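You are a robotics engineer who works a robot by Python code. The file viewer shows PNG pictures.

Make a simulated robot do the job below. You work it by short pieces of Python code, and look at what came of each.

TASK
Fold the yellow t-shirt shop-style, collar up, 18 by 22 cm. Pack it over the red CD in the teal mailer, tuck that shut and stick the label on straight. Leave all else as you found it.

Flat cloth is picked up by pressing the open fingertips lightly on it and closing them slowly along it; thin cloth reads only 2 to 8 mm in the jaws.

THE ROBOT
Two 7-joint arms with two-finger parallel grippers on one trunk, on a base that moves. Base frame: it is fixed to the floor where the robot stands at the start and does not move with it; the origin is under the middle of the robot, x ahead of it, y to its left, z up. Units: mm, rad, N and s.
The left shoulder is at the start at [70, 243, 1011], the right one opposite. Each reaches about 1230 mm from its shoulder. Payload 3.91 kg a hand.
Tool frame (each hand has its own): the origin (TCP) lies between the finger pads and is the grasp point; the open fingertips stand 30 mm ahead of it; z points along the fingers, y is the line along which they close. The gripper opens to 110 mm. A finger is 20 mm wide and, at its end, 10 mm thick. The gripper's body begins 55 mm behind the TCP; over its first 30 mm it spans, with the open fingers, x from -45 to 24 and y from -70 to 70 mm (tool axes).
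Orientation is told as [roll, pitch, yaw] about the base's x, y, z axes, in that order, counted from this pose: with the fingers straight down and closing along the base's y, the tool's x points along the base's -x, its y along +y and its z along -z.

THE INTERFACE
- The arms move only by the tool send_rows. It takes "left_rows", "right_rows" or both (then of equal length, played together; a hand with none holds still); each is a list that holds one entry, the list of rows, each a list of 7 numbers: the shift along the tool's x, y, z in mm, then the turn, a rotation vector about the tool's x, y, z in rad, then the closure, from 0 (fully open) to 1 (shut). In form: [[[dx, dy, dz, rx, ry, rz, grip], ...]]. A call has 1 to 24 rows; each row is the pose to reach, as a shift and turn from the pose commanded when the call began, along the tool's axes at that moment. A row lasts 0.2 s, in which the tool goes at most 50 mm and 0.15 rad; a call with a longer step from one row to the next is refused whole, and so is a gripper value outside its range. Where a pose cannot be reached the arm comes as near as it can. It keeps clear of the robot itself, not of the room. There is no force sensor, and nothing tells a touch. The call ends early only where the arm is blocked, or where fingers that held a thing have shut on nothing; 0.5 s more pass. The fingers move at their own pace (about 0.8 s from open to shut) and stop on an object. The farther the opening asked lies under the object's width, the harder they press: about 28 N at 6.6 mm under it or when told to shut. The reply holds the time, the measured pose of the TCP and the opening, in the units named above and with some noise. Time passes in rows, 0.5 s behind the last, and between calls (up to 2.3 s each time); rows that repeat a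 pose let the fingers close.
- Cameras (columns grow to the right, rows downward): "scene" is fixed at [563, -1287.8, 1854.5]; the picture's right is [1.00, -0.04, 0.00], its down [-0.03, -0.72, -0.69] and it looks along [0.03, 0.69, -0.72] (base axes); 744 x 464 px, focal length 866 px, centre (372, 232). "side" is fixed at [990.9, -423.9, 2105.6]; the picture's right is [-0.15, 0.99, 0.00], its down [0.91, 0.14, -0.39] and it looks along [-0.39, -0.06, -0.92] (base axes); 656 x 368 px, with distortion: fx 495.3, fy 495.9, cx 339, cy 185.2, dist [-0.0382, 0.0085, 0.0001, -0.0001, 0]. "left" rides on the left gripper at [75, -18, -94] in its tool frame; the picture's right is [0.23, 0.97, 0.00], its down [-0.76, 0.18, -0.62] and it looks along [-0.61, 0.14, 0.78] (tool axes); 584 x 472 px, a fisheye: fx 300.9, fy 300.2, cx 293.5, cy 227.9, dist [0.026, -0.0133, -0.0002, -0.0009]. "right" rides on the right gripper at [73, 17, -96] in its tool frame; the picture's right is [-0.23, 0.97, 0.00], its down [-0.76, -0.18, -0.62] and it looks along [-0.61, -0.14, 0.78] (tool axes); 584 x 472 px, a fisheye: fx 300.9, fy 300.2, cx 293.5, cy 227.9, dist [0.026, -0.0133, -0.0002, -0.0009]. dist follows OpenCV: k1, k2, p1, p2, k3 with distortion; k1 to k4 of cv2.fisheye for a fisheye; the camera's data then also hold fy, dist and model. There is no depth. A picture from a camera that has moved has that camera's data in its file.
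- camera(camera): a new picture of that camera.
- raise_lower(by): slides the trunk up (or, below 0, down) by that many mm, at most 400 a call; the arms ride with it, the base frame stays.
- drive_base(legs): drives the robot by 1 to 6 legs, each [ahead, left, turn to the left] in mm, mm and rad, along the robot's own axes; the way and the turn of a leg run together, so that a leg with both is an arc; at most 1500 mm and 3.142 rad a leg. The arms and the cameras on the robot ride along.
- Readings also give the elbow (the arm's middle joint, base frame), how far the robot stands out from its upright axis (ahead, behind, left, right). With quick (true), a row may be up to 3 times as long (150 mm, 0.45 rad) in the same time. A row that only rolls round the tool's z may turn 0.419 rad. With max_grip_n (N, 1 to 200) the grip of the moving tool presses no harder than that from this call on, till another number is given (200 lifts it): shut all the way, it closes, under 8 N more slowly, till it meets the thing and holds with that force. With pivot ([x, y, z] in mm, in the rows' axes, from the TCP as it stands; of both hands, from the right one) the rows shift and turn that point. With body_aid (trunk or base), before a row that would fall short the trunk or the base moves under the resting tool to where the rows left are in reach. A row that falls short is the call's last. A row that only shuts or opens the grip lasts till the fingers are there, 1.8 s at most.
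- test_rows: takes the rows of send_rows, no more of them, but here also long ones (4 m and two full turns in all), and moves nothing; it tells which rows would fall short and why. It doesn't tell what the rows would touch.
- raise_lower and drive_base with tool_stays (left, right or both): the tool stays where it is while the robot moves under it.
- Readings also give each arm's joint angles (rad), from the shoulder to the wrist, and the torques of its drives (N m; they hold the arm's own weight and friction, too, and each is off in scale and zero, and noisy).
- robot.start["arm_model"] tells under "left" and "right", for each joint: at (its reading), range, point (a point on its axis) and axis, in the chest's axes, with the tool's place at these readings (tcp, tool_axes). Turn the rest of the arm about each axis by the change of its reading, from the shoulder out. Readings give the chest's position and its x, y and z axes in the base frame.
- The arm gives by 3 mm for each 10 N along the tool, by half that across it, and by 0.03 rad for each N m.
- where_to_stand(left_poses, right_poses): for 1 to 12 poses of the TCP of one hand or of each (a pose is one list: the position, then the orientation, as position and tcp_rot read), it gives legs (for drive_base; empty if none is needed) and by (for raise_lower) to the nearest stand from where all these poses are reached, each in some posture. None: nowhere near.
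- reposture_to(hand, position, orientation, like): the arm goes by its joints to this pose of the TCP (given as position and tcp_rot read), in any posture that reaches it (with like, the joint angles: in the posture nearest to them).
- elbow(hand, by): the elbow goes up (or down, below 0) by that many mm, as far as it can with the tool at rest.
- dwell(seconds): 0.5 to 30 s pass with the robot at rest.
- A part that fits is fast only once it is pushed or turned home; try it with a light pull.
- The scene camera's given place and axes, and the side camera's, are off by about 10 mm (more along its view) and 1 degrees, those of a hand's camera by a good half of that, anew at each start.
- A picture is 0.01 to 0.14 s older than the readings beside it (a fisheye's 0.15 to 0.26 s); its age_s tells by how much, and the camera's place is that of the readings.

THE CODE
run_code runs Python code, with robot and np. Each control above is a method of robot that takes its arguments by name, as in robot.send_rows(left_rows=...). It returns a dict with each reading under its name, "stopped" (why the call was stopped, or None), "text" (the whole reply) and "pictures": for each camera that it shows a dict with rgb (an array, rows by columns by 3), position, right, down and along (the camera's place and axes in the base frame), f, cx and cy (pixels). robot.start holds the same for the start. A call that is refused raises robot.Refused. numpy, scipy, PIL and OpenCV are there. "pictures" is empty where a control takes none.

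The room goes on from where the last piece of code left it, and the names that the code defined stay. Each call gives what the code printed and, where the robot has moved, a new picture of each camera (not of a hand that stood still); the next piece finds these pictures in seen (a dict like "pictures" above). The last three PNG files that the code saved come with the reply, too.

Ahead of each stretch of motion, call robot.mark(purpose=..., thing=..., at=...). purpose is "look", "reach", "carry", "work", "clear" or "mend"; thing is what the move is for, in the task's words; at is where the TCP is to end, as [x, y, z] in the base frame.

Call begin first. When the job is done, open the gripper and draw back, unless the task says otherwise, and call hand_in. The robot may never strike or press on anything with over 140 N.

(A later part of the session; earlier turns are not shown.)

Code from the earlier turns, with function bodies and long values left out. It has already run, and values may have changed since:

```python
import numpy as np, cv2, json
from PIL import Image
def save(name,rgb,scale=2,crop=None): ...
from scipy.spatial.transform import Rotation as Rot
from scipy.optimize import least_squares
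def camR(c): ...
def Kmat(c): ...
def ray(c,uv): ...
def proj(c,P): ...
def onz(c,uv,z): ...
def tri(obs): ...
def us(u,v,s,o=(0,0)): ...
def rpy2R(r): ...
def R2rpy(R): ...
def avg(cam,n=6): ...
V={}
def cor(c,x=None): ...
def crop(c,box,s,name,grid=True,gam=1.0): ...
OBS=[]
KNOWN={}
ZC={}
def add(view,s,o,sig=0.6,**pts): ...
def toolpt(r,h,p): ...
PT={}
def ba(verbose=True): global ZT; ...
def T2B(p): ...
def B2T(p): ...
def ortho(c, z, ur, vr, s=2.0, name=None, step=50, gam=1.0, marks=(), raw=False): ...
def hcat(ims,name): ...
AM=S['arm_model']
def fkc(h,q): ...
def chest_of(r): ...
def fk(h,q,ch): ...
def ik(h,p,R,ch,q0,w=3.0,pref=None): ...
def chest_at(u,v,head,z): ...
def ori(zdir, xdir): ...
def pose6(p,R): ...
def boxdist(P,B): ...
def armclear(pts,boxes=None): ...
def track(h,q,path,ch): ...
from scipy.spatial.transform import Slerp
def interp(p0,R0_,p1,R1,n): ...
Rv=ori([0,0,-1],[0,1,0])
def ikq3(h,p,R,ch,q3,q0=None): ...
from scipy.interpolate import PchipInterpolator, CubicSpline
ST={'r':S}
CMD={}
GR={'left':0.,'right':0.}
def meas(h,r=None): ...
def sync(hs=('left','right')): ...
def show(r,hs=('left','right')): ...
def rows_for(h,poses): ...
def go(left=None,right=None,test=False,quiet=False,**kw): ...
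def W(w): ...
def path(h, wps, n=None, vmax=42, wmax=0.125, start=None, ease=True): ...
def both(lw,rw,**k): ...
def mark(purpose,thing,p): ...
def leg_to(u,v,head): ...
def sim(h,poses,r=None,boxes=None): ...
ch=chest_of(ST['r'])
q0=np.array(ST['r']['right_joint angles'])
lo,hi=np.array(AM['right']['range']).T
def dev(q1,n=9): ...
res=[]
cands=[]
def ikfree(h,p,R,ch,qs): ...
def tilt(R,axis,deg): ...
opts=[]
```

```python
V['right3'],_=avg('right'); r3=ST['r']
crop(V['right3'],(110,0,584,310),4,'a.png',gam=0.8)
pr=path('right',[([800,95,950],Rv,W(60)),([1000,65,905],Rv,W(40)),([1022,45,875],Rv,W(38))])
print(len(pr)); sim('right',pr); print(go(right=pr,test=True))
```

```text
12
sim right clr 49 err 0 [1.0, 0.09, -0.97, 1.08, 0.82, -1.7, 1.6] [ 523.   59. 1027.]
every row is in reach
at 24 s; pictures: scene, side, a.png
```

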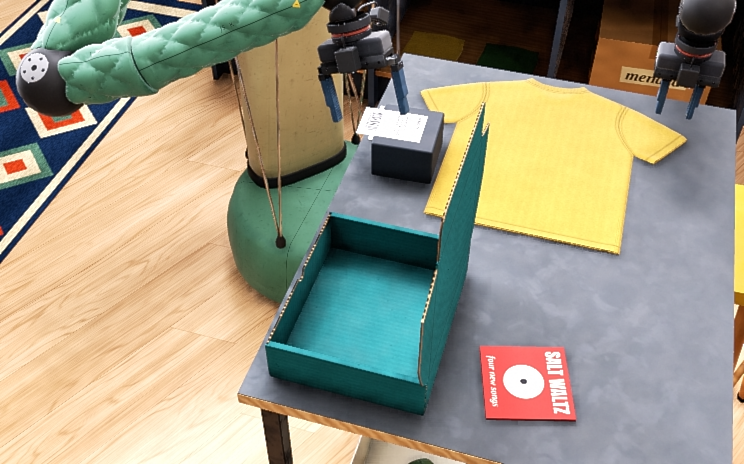

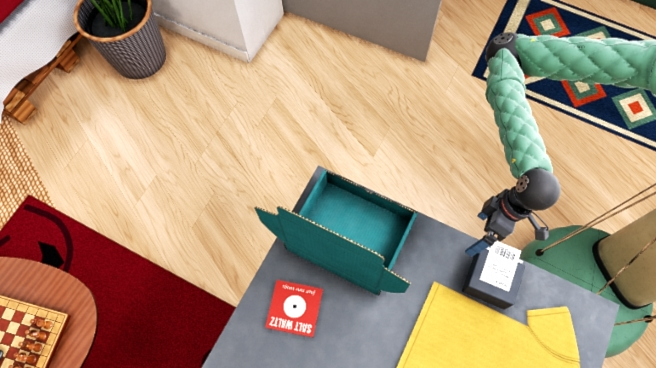

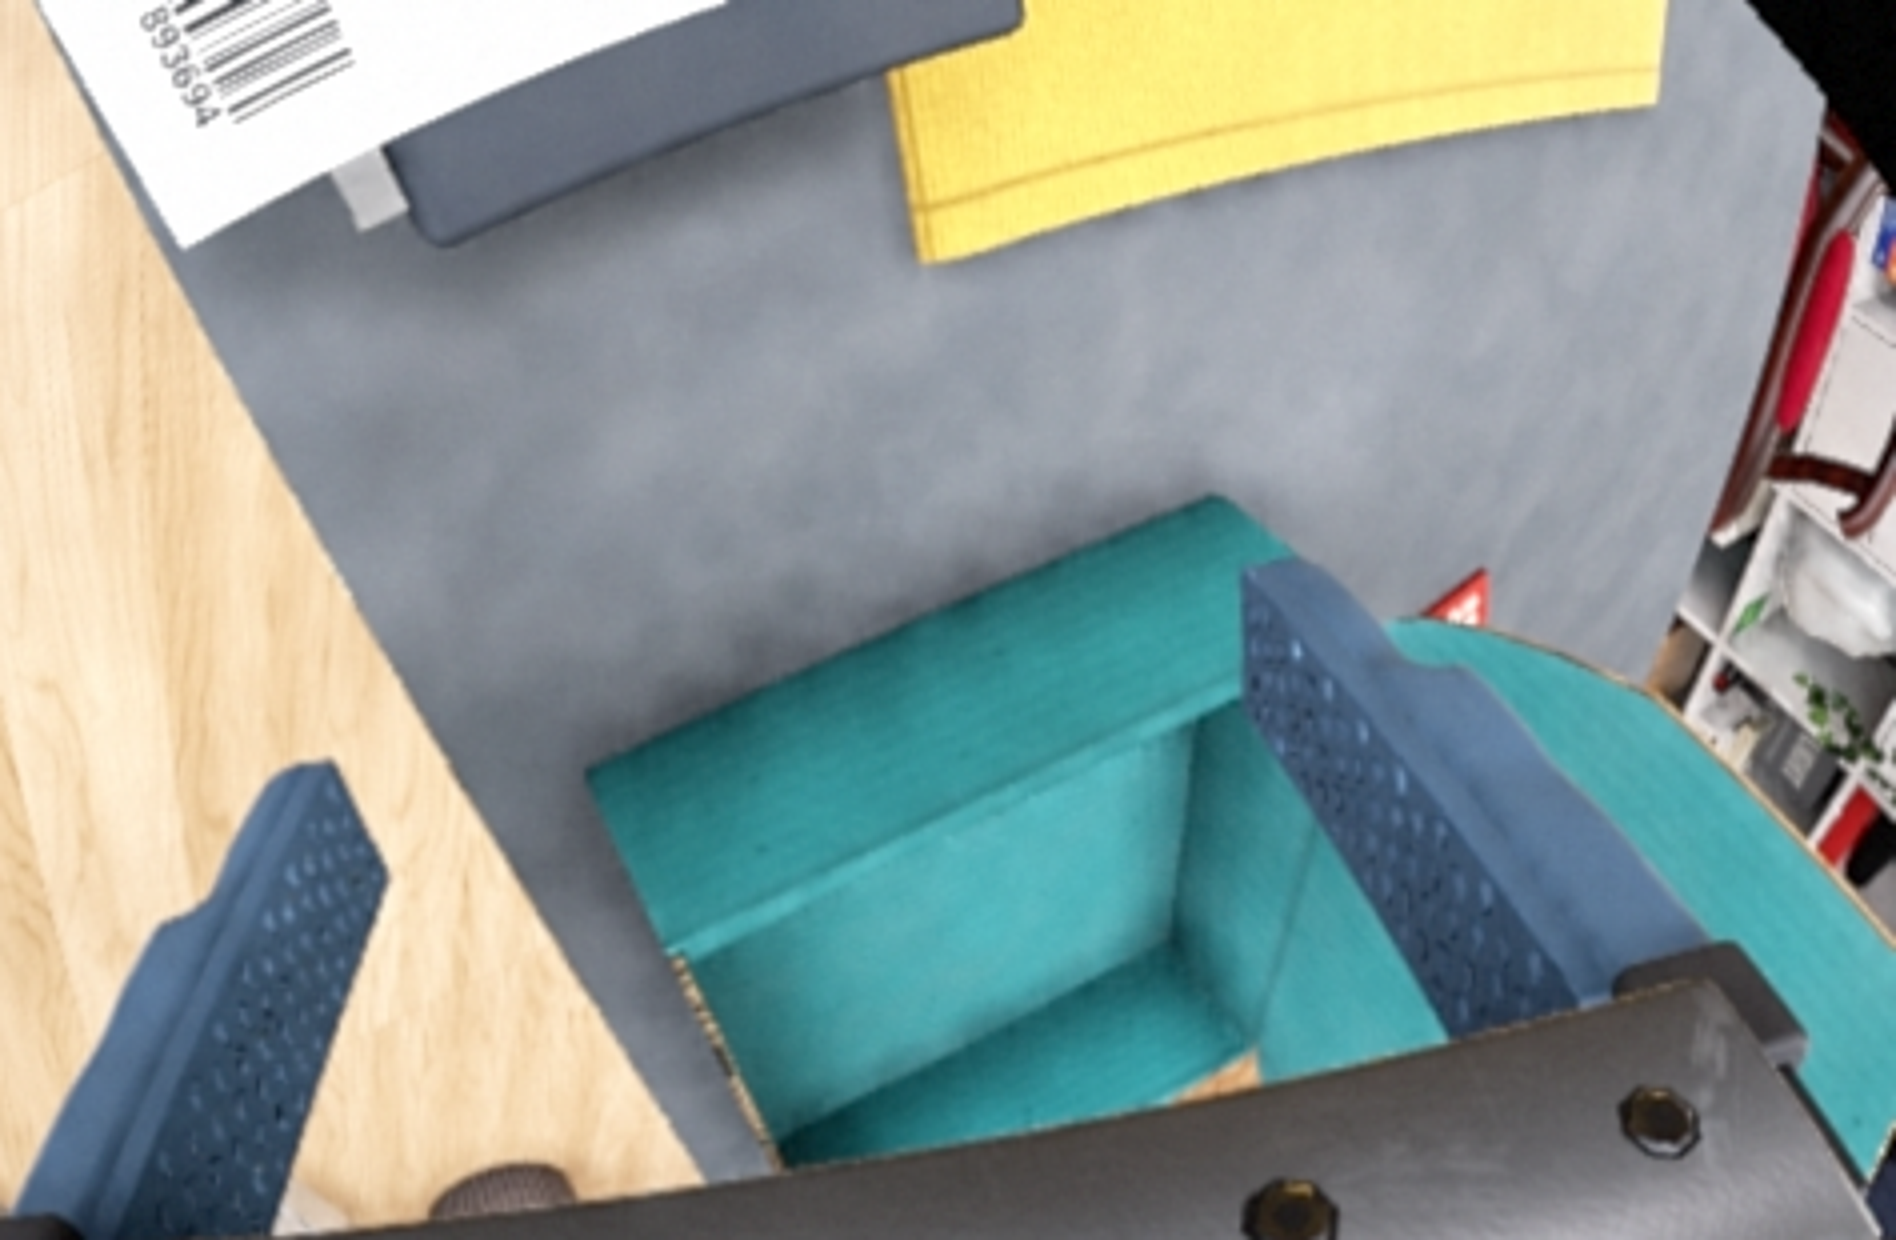

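```python
add('right3',4,(110,0),hemN=(922,264),hemF=(1657,102),labNR=(186,249),boxBL=(1218,493),boxNLb=(584,773),boxNL=(668,950),cd2=(1487,570),blkNR=(437,250))
add('left1',4,(50,0),boxNLb=(456,167)); ZC['boxNLb']=(0,.7)
r=go(right=pr)
V['right4'],_=avg('right'); r4=ST['r']
crop(V['right4'],(110,0,584,310),4,'a.png',gam=1.0)
```

```text
right p [1022.1   45.4  874.7] d [ 0.1  0.4 -0.3] da 0.2 w 39.1 q [1.1, 0.16, -1.18, 1.13, 1.01, -1.62, 1.7] elb [ 511.   20. 1068.] clr 37 tq [45.35, -2.21, 20.24, 6.1, -0.18, -0.12, 0.13]
t 27.2
at 27 s; pictures: scene, right, side, a.png
```

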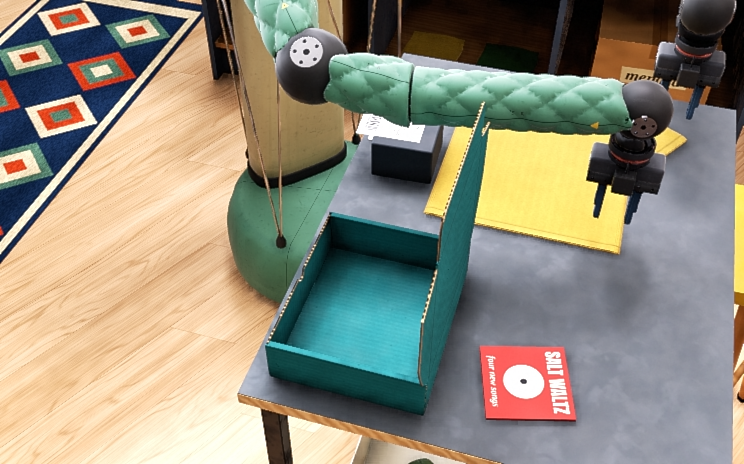

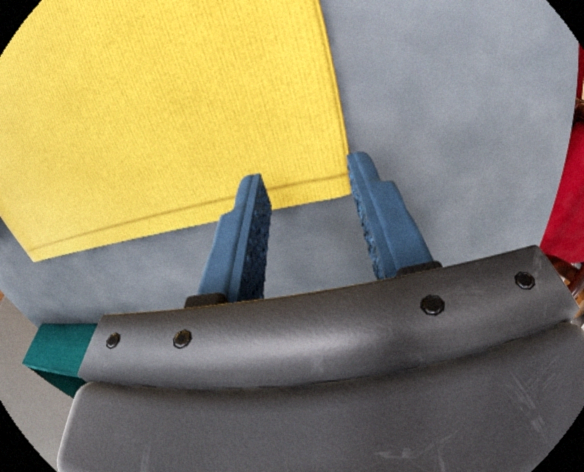

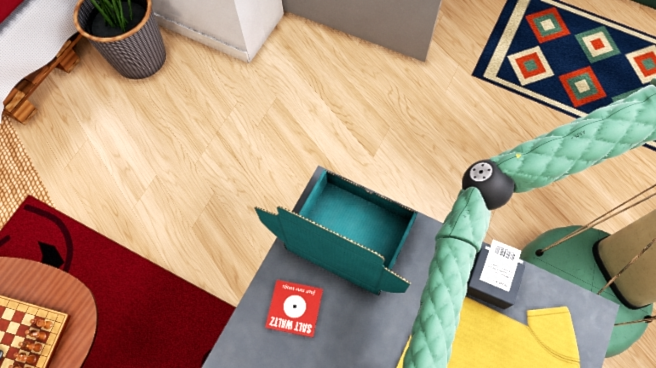

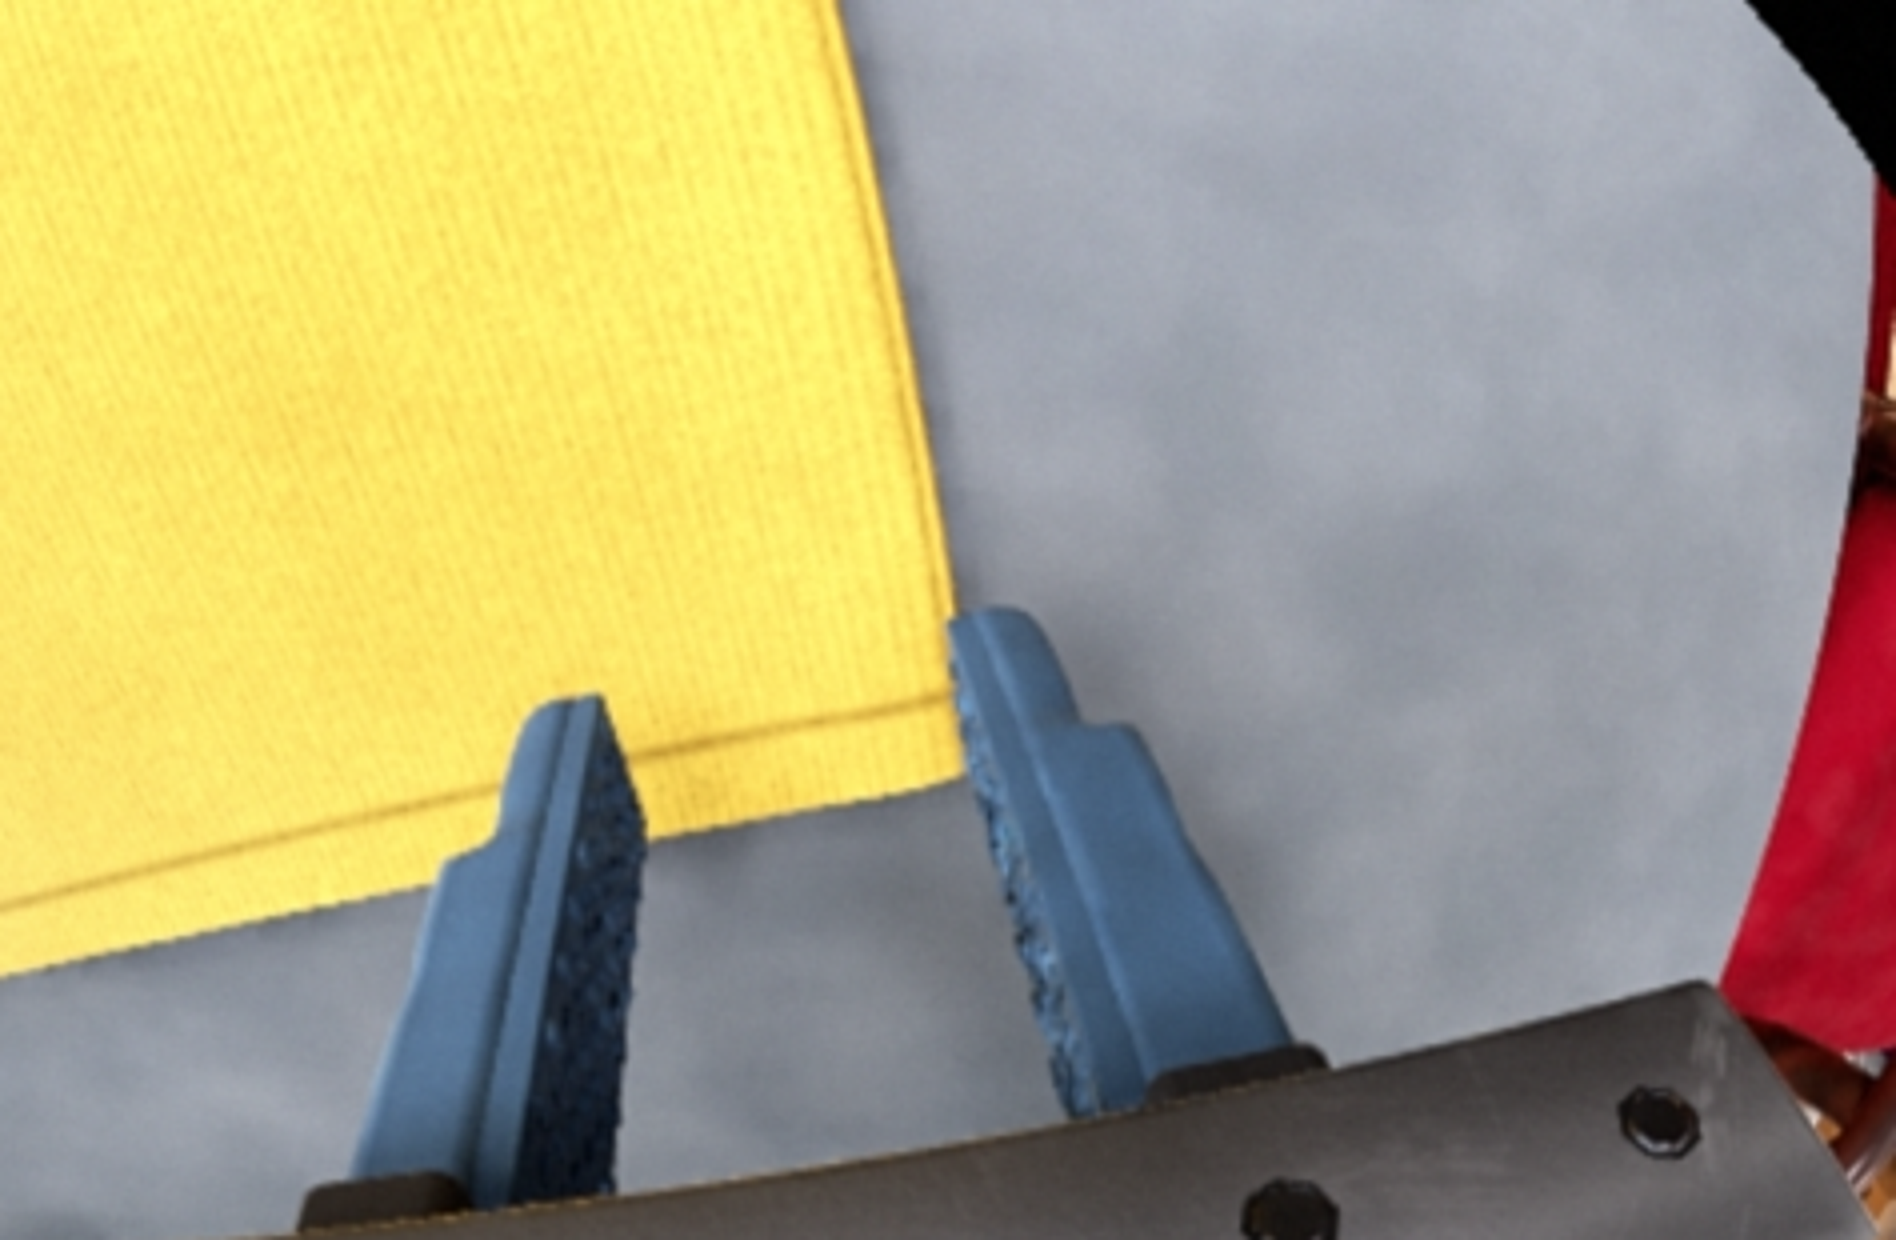

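```python
V['scene4'],_=avg('scene')
add('right4',4,(110,0),1.0,hemF=(980,772)); add('right4',1,(0,0),0.8,hemN=(32.5,261.3))
for n,p in dict(a=(10,-19.5,30),b=(-10,-19.5,30),c=(10,19.5,30)).items(): KNOWN['r4'+n]=toolpt(r4,'right',p)
add('right4',4,(110,0),1.5,r4a=(599,696),r4b=(647,822),r4c=(949,622))
for i,o in enumerate(OBS):
    if o[1] in ('lefta','leftb','leftc','leftd','righta','rightb','rightc','rightd'): OBS[i]=(o[0],o[1],o[2],2.0)
ba(False)
for n in ['hemF','hemN','slvFin','slvFout','pitF','pitN','slvNin','slvNout','colF','colN','labNR','boxNL','boxBL','boxNLb']: print(n,B2T(PT[n]))
a=crop(V['scene4'],(570,130,680,270),7,'a.png')
for p in [(-10,-24.5,30),(-10,24.5,30)]: print((proj(cor(V['scene4']),toolpt(r4,'right',p))[0]+.5-[570,130])*7)
```

```text
ZT 798.5 +- 1.0
scene [-13.8  10.7   9. ] [0.82, 0.12, -0.31]
side [11.4 -6.9 -5.5] [-0.24, -0.38, 0.57]
left [ 2.5  8.8 10.7] [-0.23, -0.74, 0.37]
right [-5.2  2.6  3.5] [-0.29, -0.22, 0.52]
res side0 tabNL [ 1.4 -0.7]
res side0 blkFR [ 0.6 -2.2]
res side0 boxNR [1.8 0. ]
res left0 lefta [4.1 1. ]
res left0 leftb [4.  2.4]
res left0 leftd [-1.2  1.7]
res right0 rightc [-3.9 -0.3]
res right0 rightd [-3.9  1.9]
res right0 righta [-2.7 -0.3]
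res right0 rightb [-1.1  4.7]
res side0 boxBR [1.6 0.8]
res scene1 labNL [1.9 0.1]
res side1 l1c [ 1.5 -2. ]
res side1 l1a [ 2.1 -0.8]
res right4 r4a [ 2.8 -1.8]
res right4 r4b [2.5 1. ]
hemF [1046.6    5.4  802.3]
hemN [713.8   8.1 801.1]
slvFin [1086.5  251.2  803.8]
slvFout [1143.9  343.   802.8]
pitF [1048.6  268.6  801.5]
pitN [714.1 269.4 802.5]
slvNin [678.3 254.4 802.5]
slvNout [622.2 347.1 801.5]
colF [936.7 456.4 802.4]
colN [830.  457.8 802.2]
labNR [563.6  98.9 872.1]
boxNL [ 583.1 -108.8  871.5]
boxBL [ 813.5 -109.4  798.7]
boxNLb [ 582.6 -108.5  798.4]
[185.7 608.8]
[396.8 651.2]
at 27 s; pictures: a.png
```

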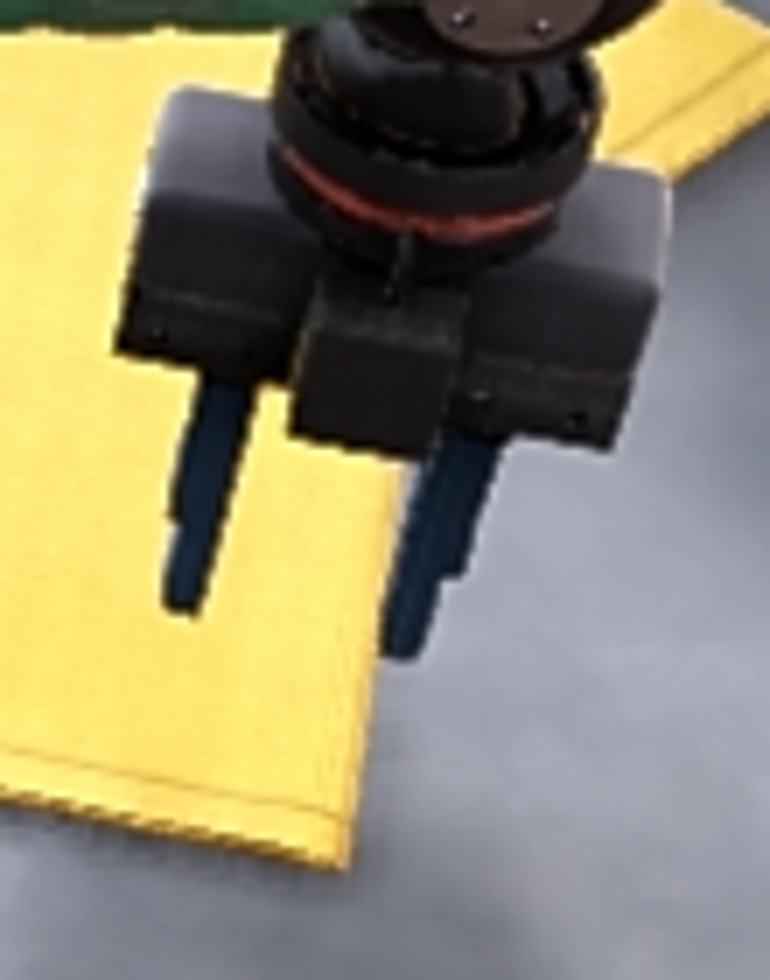

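```python
sync(['left']); GR['right']=W(38)
pl,pr=both([((1105.5,333,840),Rv),((1105.5,333,829),Rv)],[((1020.5,43,840),Rv),((1020.5,43,829),Rv)],vmax=14)
mark('reach','yellow t-shirt',[1105,333,829])
r=go(left=pl,right=pr)
```

```text
left p [1105.9  333.   832.3] d [ 0.4 -0.   3.3] da 0.3 w 43.0 q [1.31, 0.89, -1.71, 1.64, 1.36, -1.24, -0.04] elb [1040.  805. 1199.] clr 433 tq [31.19, 4.37, 17.43, -1.15, -0.08, 0.17, 0.11]
right p [1020.2   43.6  832.5] d [-0.3  0.6  3.5] da 0.4 w 36.1 q [1.07, 0.15, -1.2, 1.07, 1.0, -1.56, 1.67] elb [ 512.   30. 1054.] clr 40 tq [39.43, -2.56, 15.7, 4.16, -0.53, 0.69, 0.08]
t 29.1
at 29 s; pictures: scene, right, left, side
```

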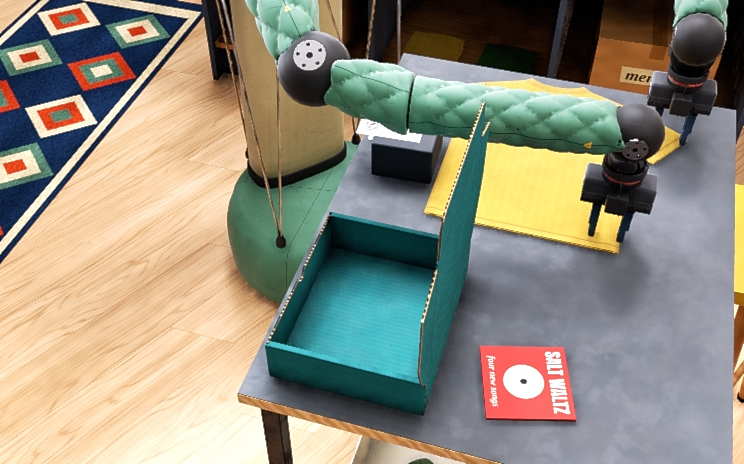

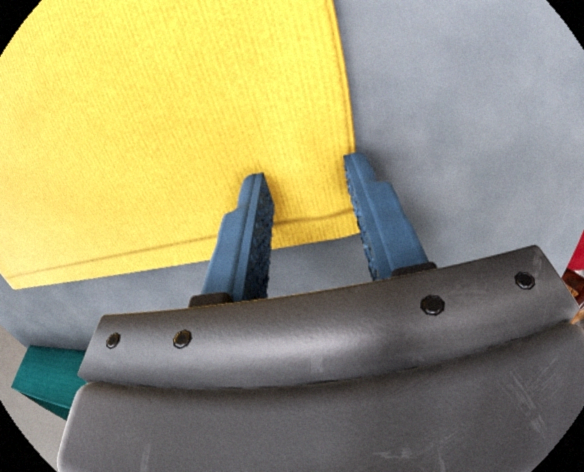

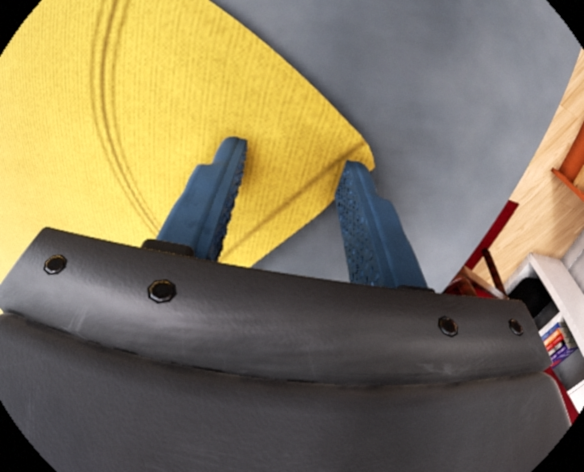

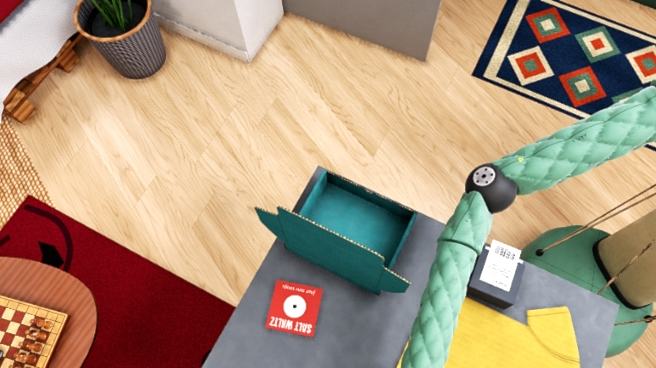

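```python
def pinch(h,w0,d,z,steps=6,wend=6,R=None):
    # close from w0 while the TCP moves along d (table axes) by half the closing: the finger on that side stays
    p0,Rr=CMD[h]; Rr=Rr if R is None else R; out=[]
    for w in list(np.linspace(w0,13,steps)[1:])+[0,0]:
        p=p0+np.array(d,float)*(w0-max(w,wend))/2; p[2]=z; out.append((p,Rr,W(w)))
    return out
mark('work','yellow t-shirt',[1087,333,830])
r=go(left=pinch('left',43,(-1,0,0),830.5),right=pinch('right',36,(-1,0,0),830.5))
def hands(name='a.png',box=(130,20,470,300),s=2.7,gam=1.5,hs=('left','right')):
    ims=[]
    for h in hs:
        V[h],_=avg(h,3); ims.append(crop(V[h],box,s,'/tmp/x.png',gam=gam))
    hcat(ims,name)
hands()
```

```text
left p [1087.6  333.1  832.6] d [0.6 0.1 2.1] da 0.7 w 4.6 q [1.32, 0.9, -1.73, 1.69, 1.34, -1.23, 0.01] elb [1040.  808. 1202.] clr 424 tq [32.53, 4.07, 19.25, 0.07, 0.41, -0.04, 0.17]
right p [1006.3   43.8  832.7] d [0.8 0.8 2.2] da 0.2 w 3.9 q [1.06, 0.18, -1.2, 1.13, 1.0, -1.57, 1.69] elb [ 497.   21. 1048.] clr 37 tq [38.86, -1.77, 15.49, 4.63, -0.04, -0.59, 0.1]
t 31.3
at 31 s; pictures: scene, right, left, side, x.png, a.png
```

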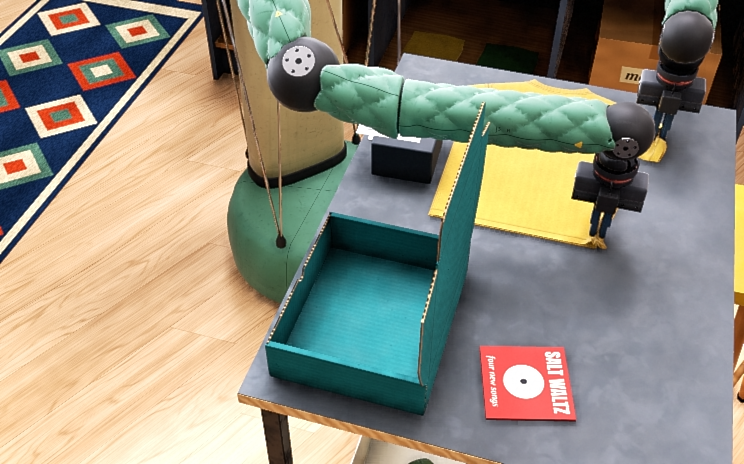

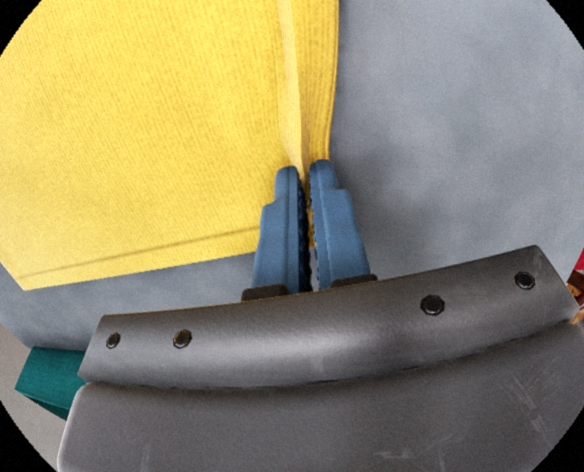

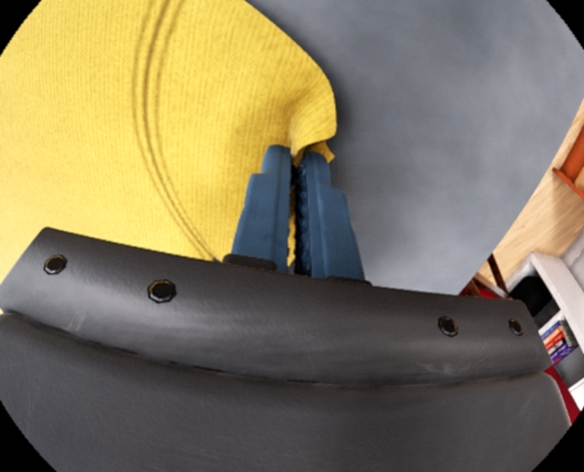

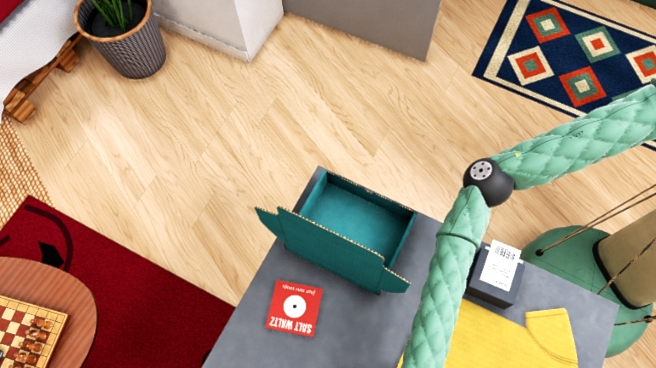

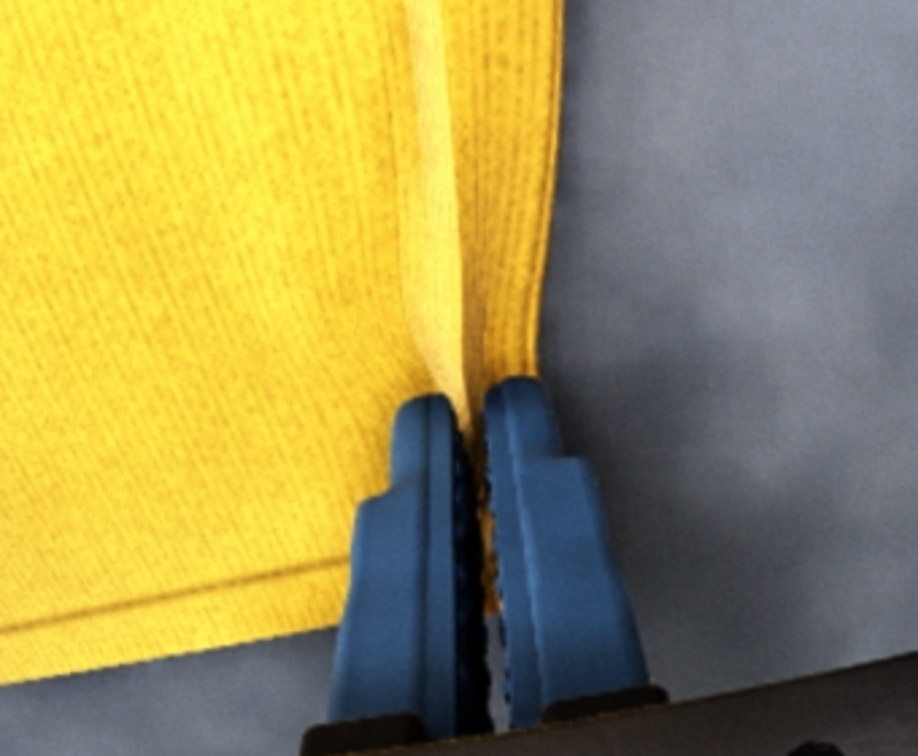

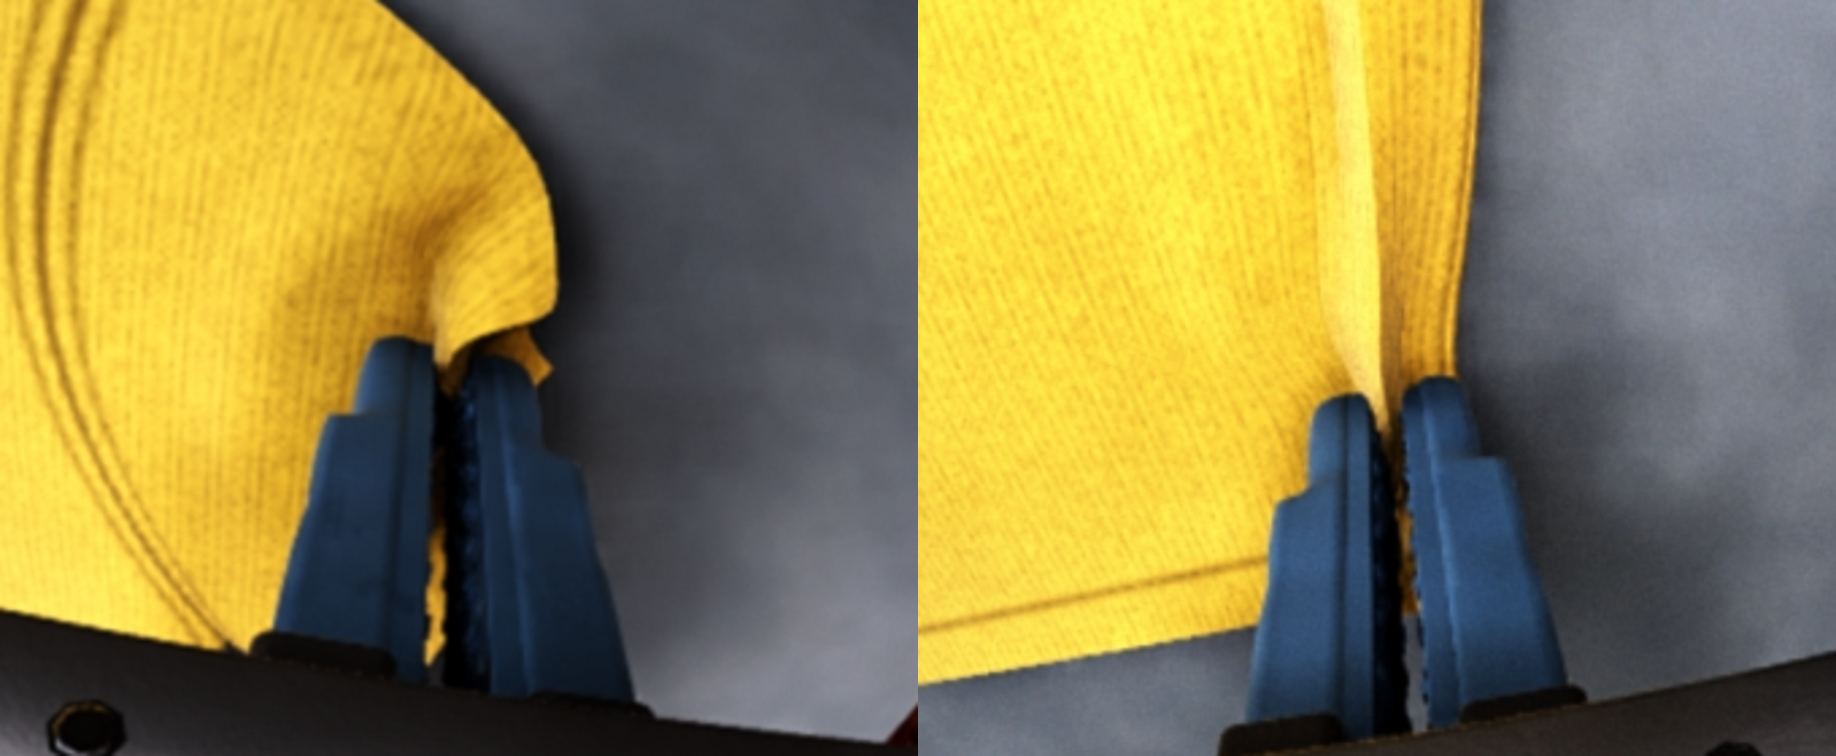

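```python
ZT=799.
def crop(c,box,s,name=None,gam=1.0):
    a=(255*(c['rgb']/255.)**gam).astype(np.uint8)
    im=Image.fromarray(a).crop(box); im=im.resize((int(im.width*s),int(im.height*s)),Image.BICUBIC)
    if name: im.save(name)
    return im
def hands(name='a.png',box=(130,20,470,300),s=2.7,gam=1.5,hs=('left','right')):
    ims=[]
    for h in hs:
        V[h],_=avg(h,3); ims.append(crop(V[h],box,s,gam=gam))
    hcat(ims,name)
def top(cams=('scene','side'),z=803,ur=(600,1160),vr=(-30,490),s=1.7,name='b.png',gam=1.6,marks=(),step=50):
    ims=[]
    for c in cams:
        V[c],_=avg(c,3); ims.append(ortho(V[c],z,ur,vr,s,gam=gam,marks=marks,step=step))
    hcat(ims,name)
top(marks=[B2T(PT[n]) for n in ['hemN','pitN','slvNin','slvNout','colN','colF','hemF']])
top(('left','right'),name='c.png',marks=[B2T(PT[n]) for n in ['hemN','pitN','slvNin','slvNout','colN','colF','hemF']])
```

```text
at 31 s; pictures: b.png, c.png
```

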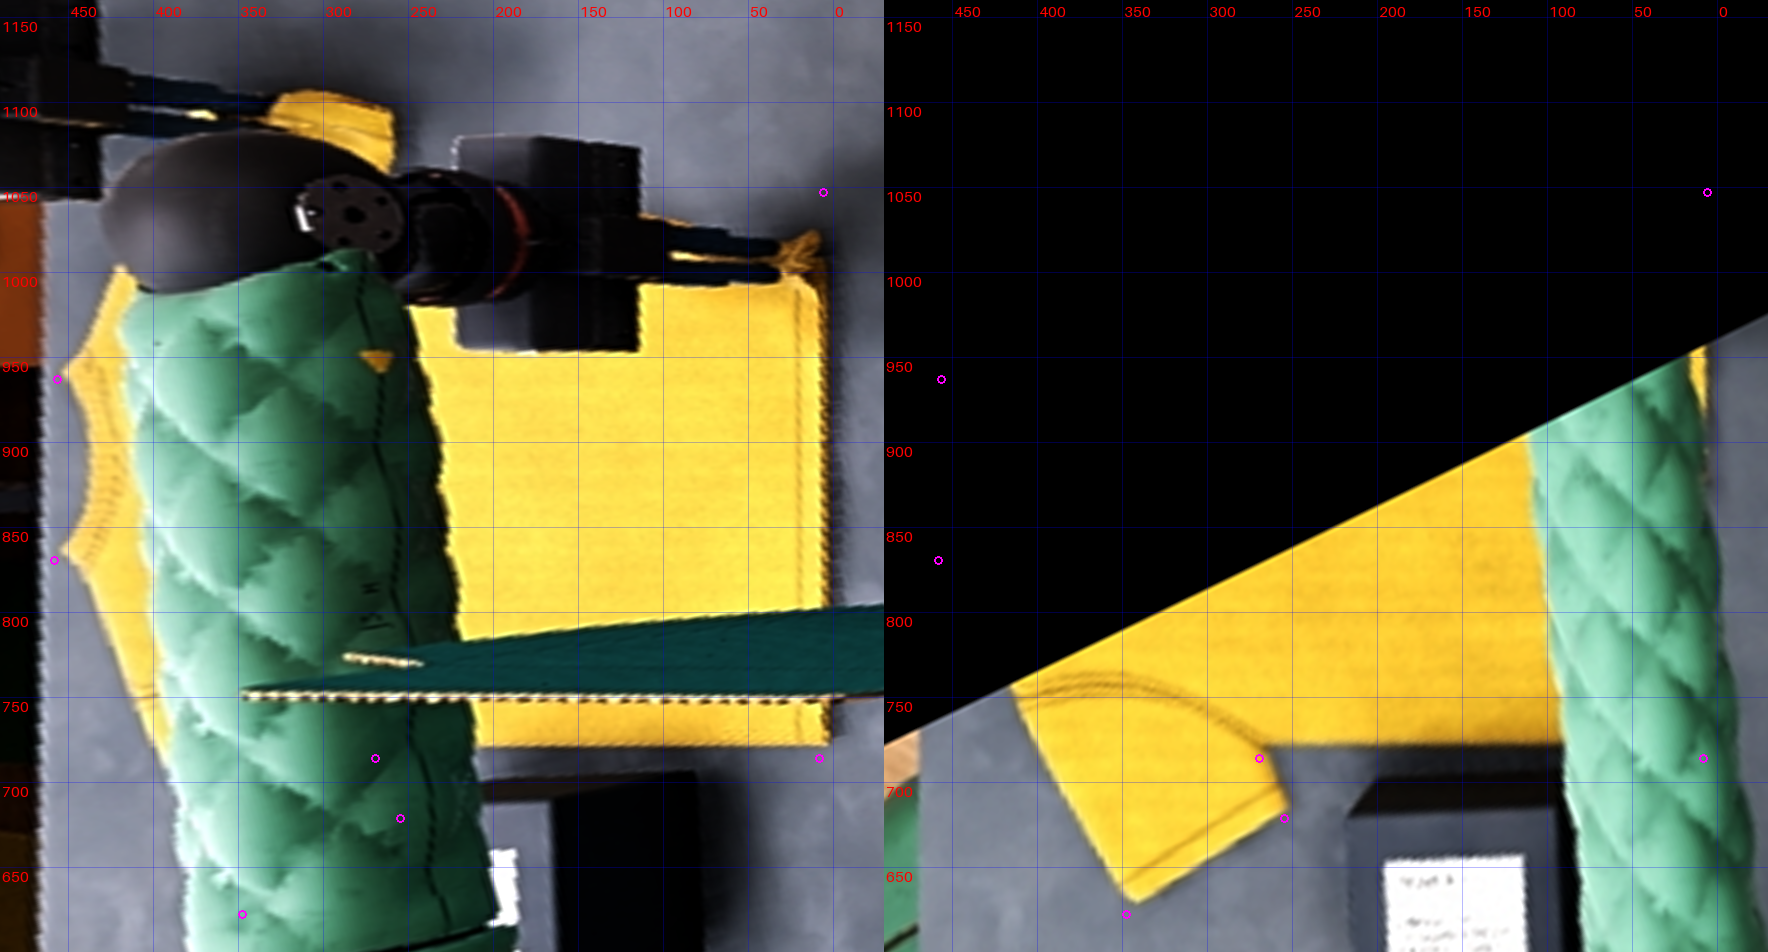

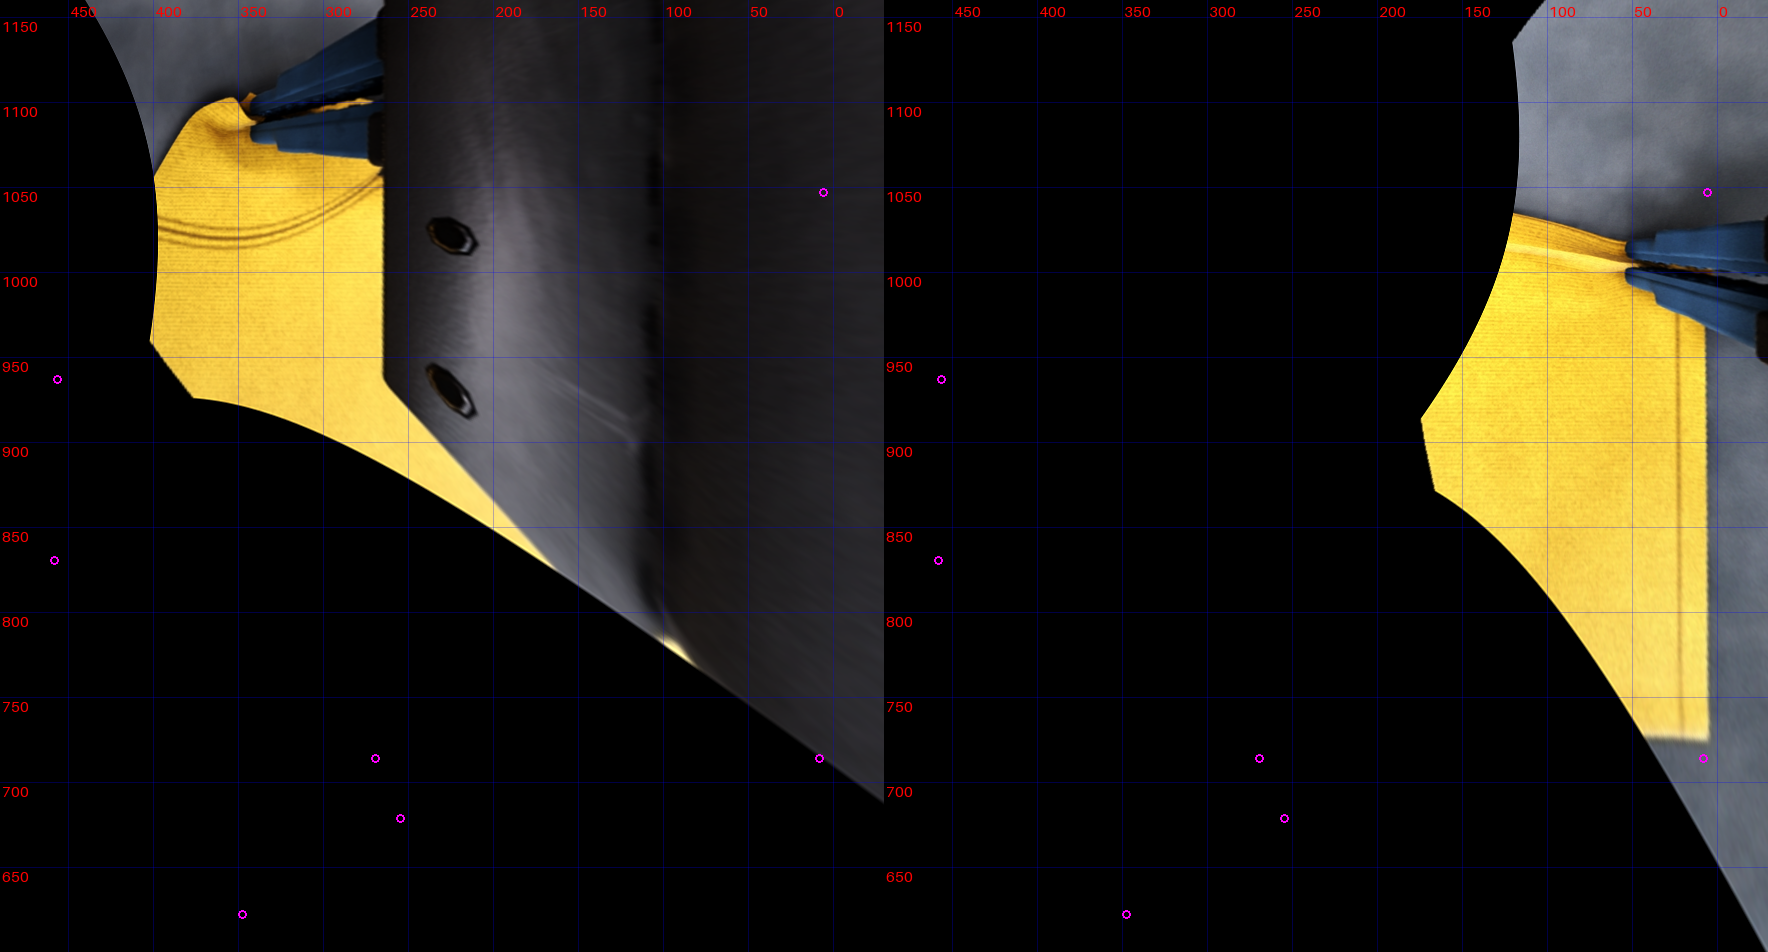

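```python
def tip2tcp(F,R,d=30): return np.array(F,float)-d*B2T(R[:,2])
def tipof(h): return CMD[h][0]+30*B2T(CMD[h][1][:,2])
def arc(h,F1,hgt,R1,n,g=1.,lift=0.):
    F0=tipof(h); F1=np.array(F1,float); sl=Slerp([0,1],Rot.from_matrix([CMD[h][1],R1])); out=[]
    for t in np.linspace(0,1,n+1)[1:]:
        t=0.5*t+0.5*(3*t*t-2*t**3); ph=np.pi*t; s=0.7*(1-np.cos(ph))/2+0.3*t
        F=F0+(F1-F0)*s; F[2]+=hgt*np.sin(ph); R=sl(t).as_matrix(); out.append((tip2tcp(F,R),R,g))
    return out
Rf=ori([np.sin(np.radians(35)),0,-np.cos(np.radians(35))],[0,1,0])
pl=arc('left',(873,333,821),78,Rf,14); pr=arc('right',(952,43.5,818),20,Rf,14)
sim('left',pl); sim('right',pr)
mark('work','yellow t-shirt',pl[-1][0])
r=go(left=pl,right=pr)
top(ur=(700,1100),s=1.7)
top(('left','right'),name='c.png',ur=(700,1100),z=808)
```

```text
sim left clr 334 err 0 [1.29, 0.69, -1.92, 2.15, 0.64, -1.7, 0.78] [1041.  704. 1164.]
sim right clr 28 err 0 [0.82, 0.46, -1.07, 1.59, 0.79, -1.06, 1.79] [330. -23. 976.]
left p [855.6 331.8 845.4] d [-0.2 -1.2 -0.2] da 0.3 w 4.4 q [1.3, 0.7, -1.93, 2.17, 0.64, -1.7, 0.79] elb [1035.  705. 1172.] clr 344 tq [32.6, 3.07, 18.33, 3.22, -0.22, -0.45, 0.2]
right p [934.4  43.5 842.7] d [-0.4  0.   0.1] da 0.2 w 3.7 q [0.84, 0.47, -1.09, 1.61, 0.79, -1.07, 1.82] elb [325. -30. 980.] clr 47 tq [35.43, 4.26, 21.8, 6.29, -0.28, 0.61, 0.08]
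t 34.6
at 35 s; pictures: scene, right, left, side, b.png, c.png
```

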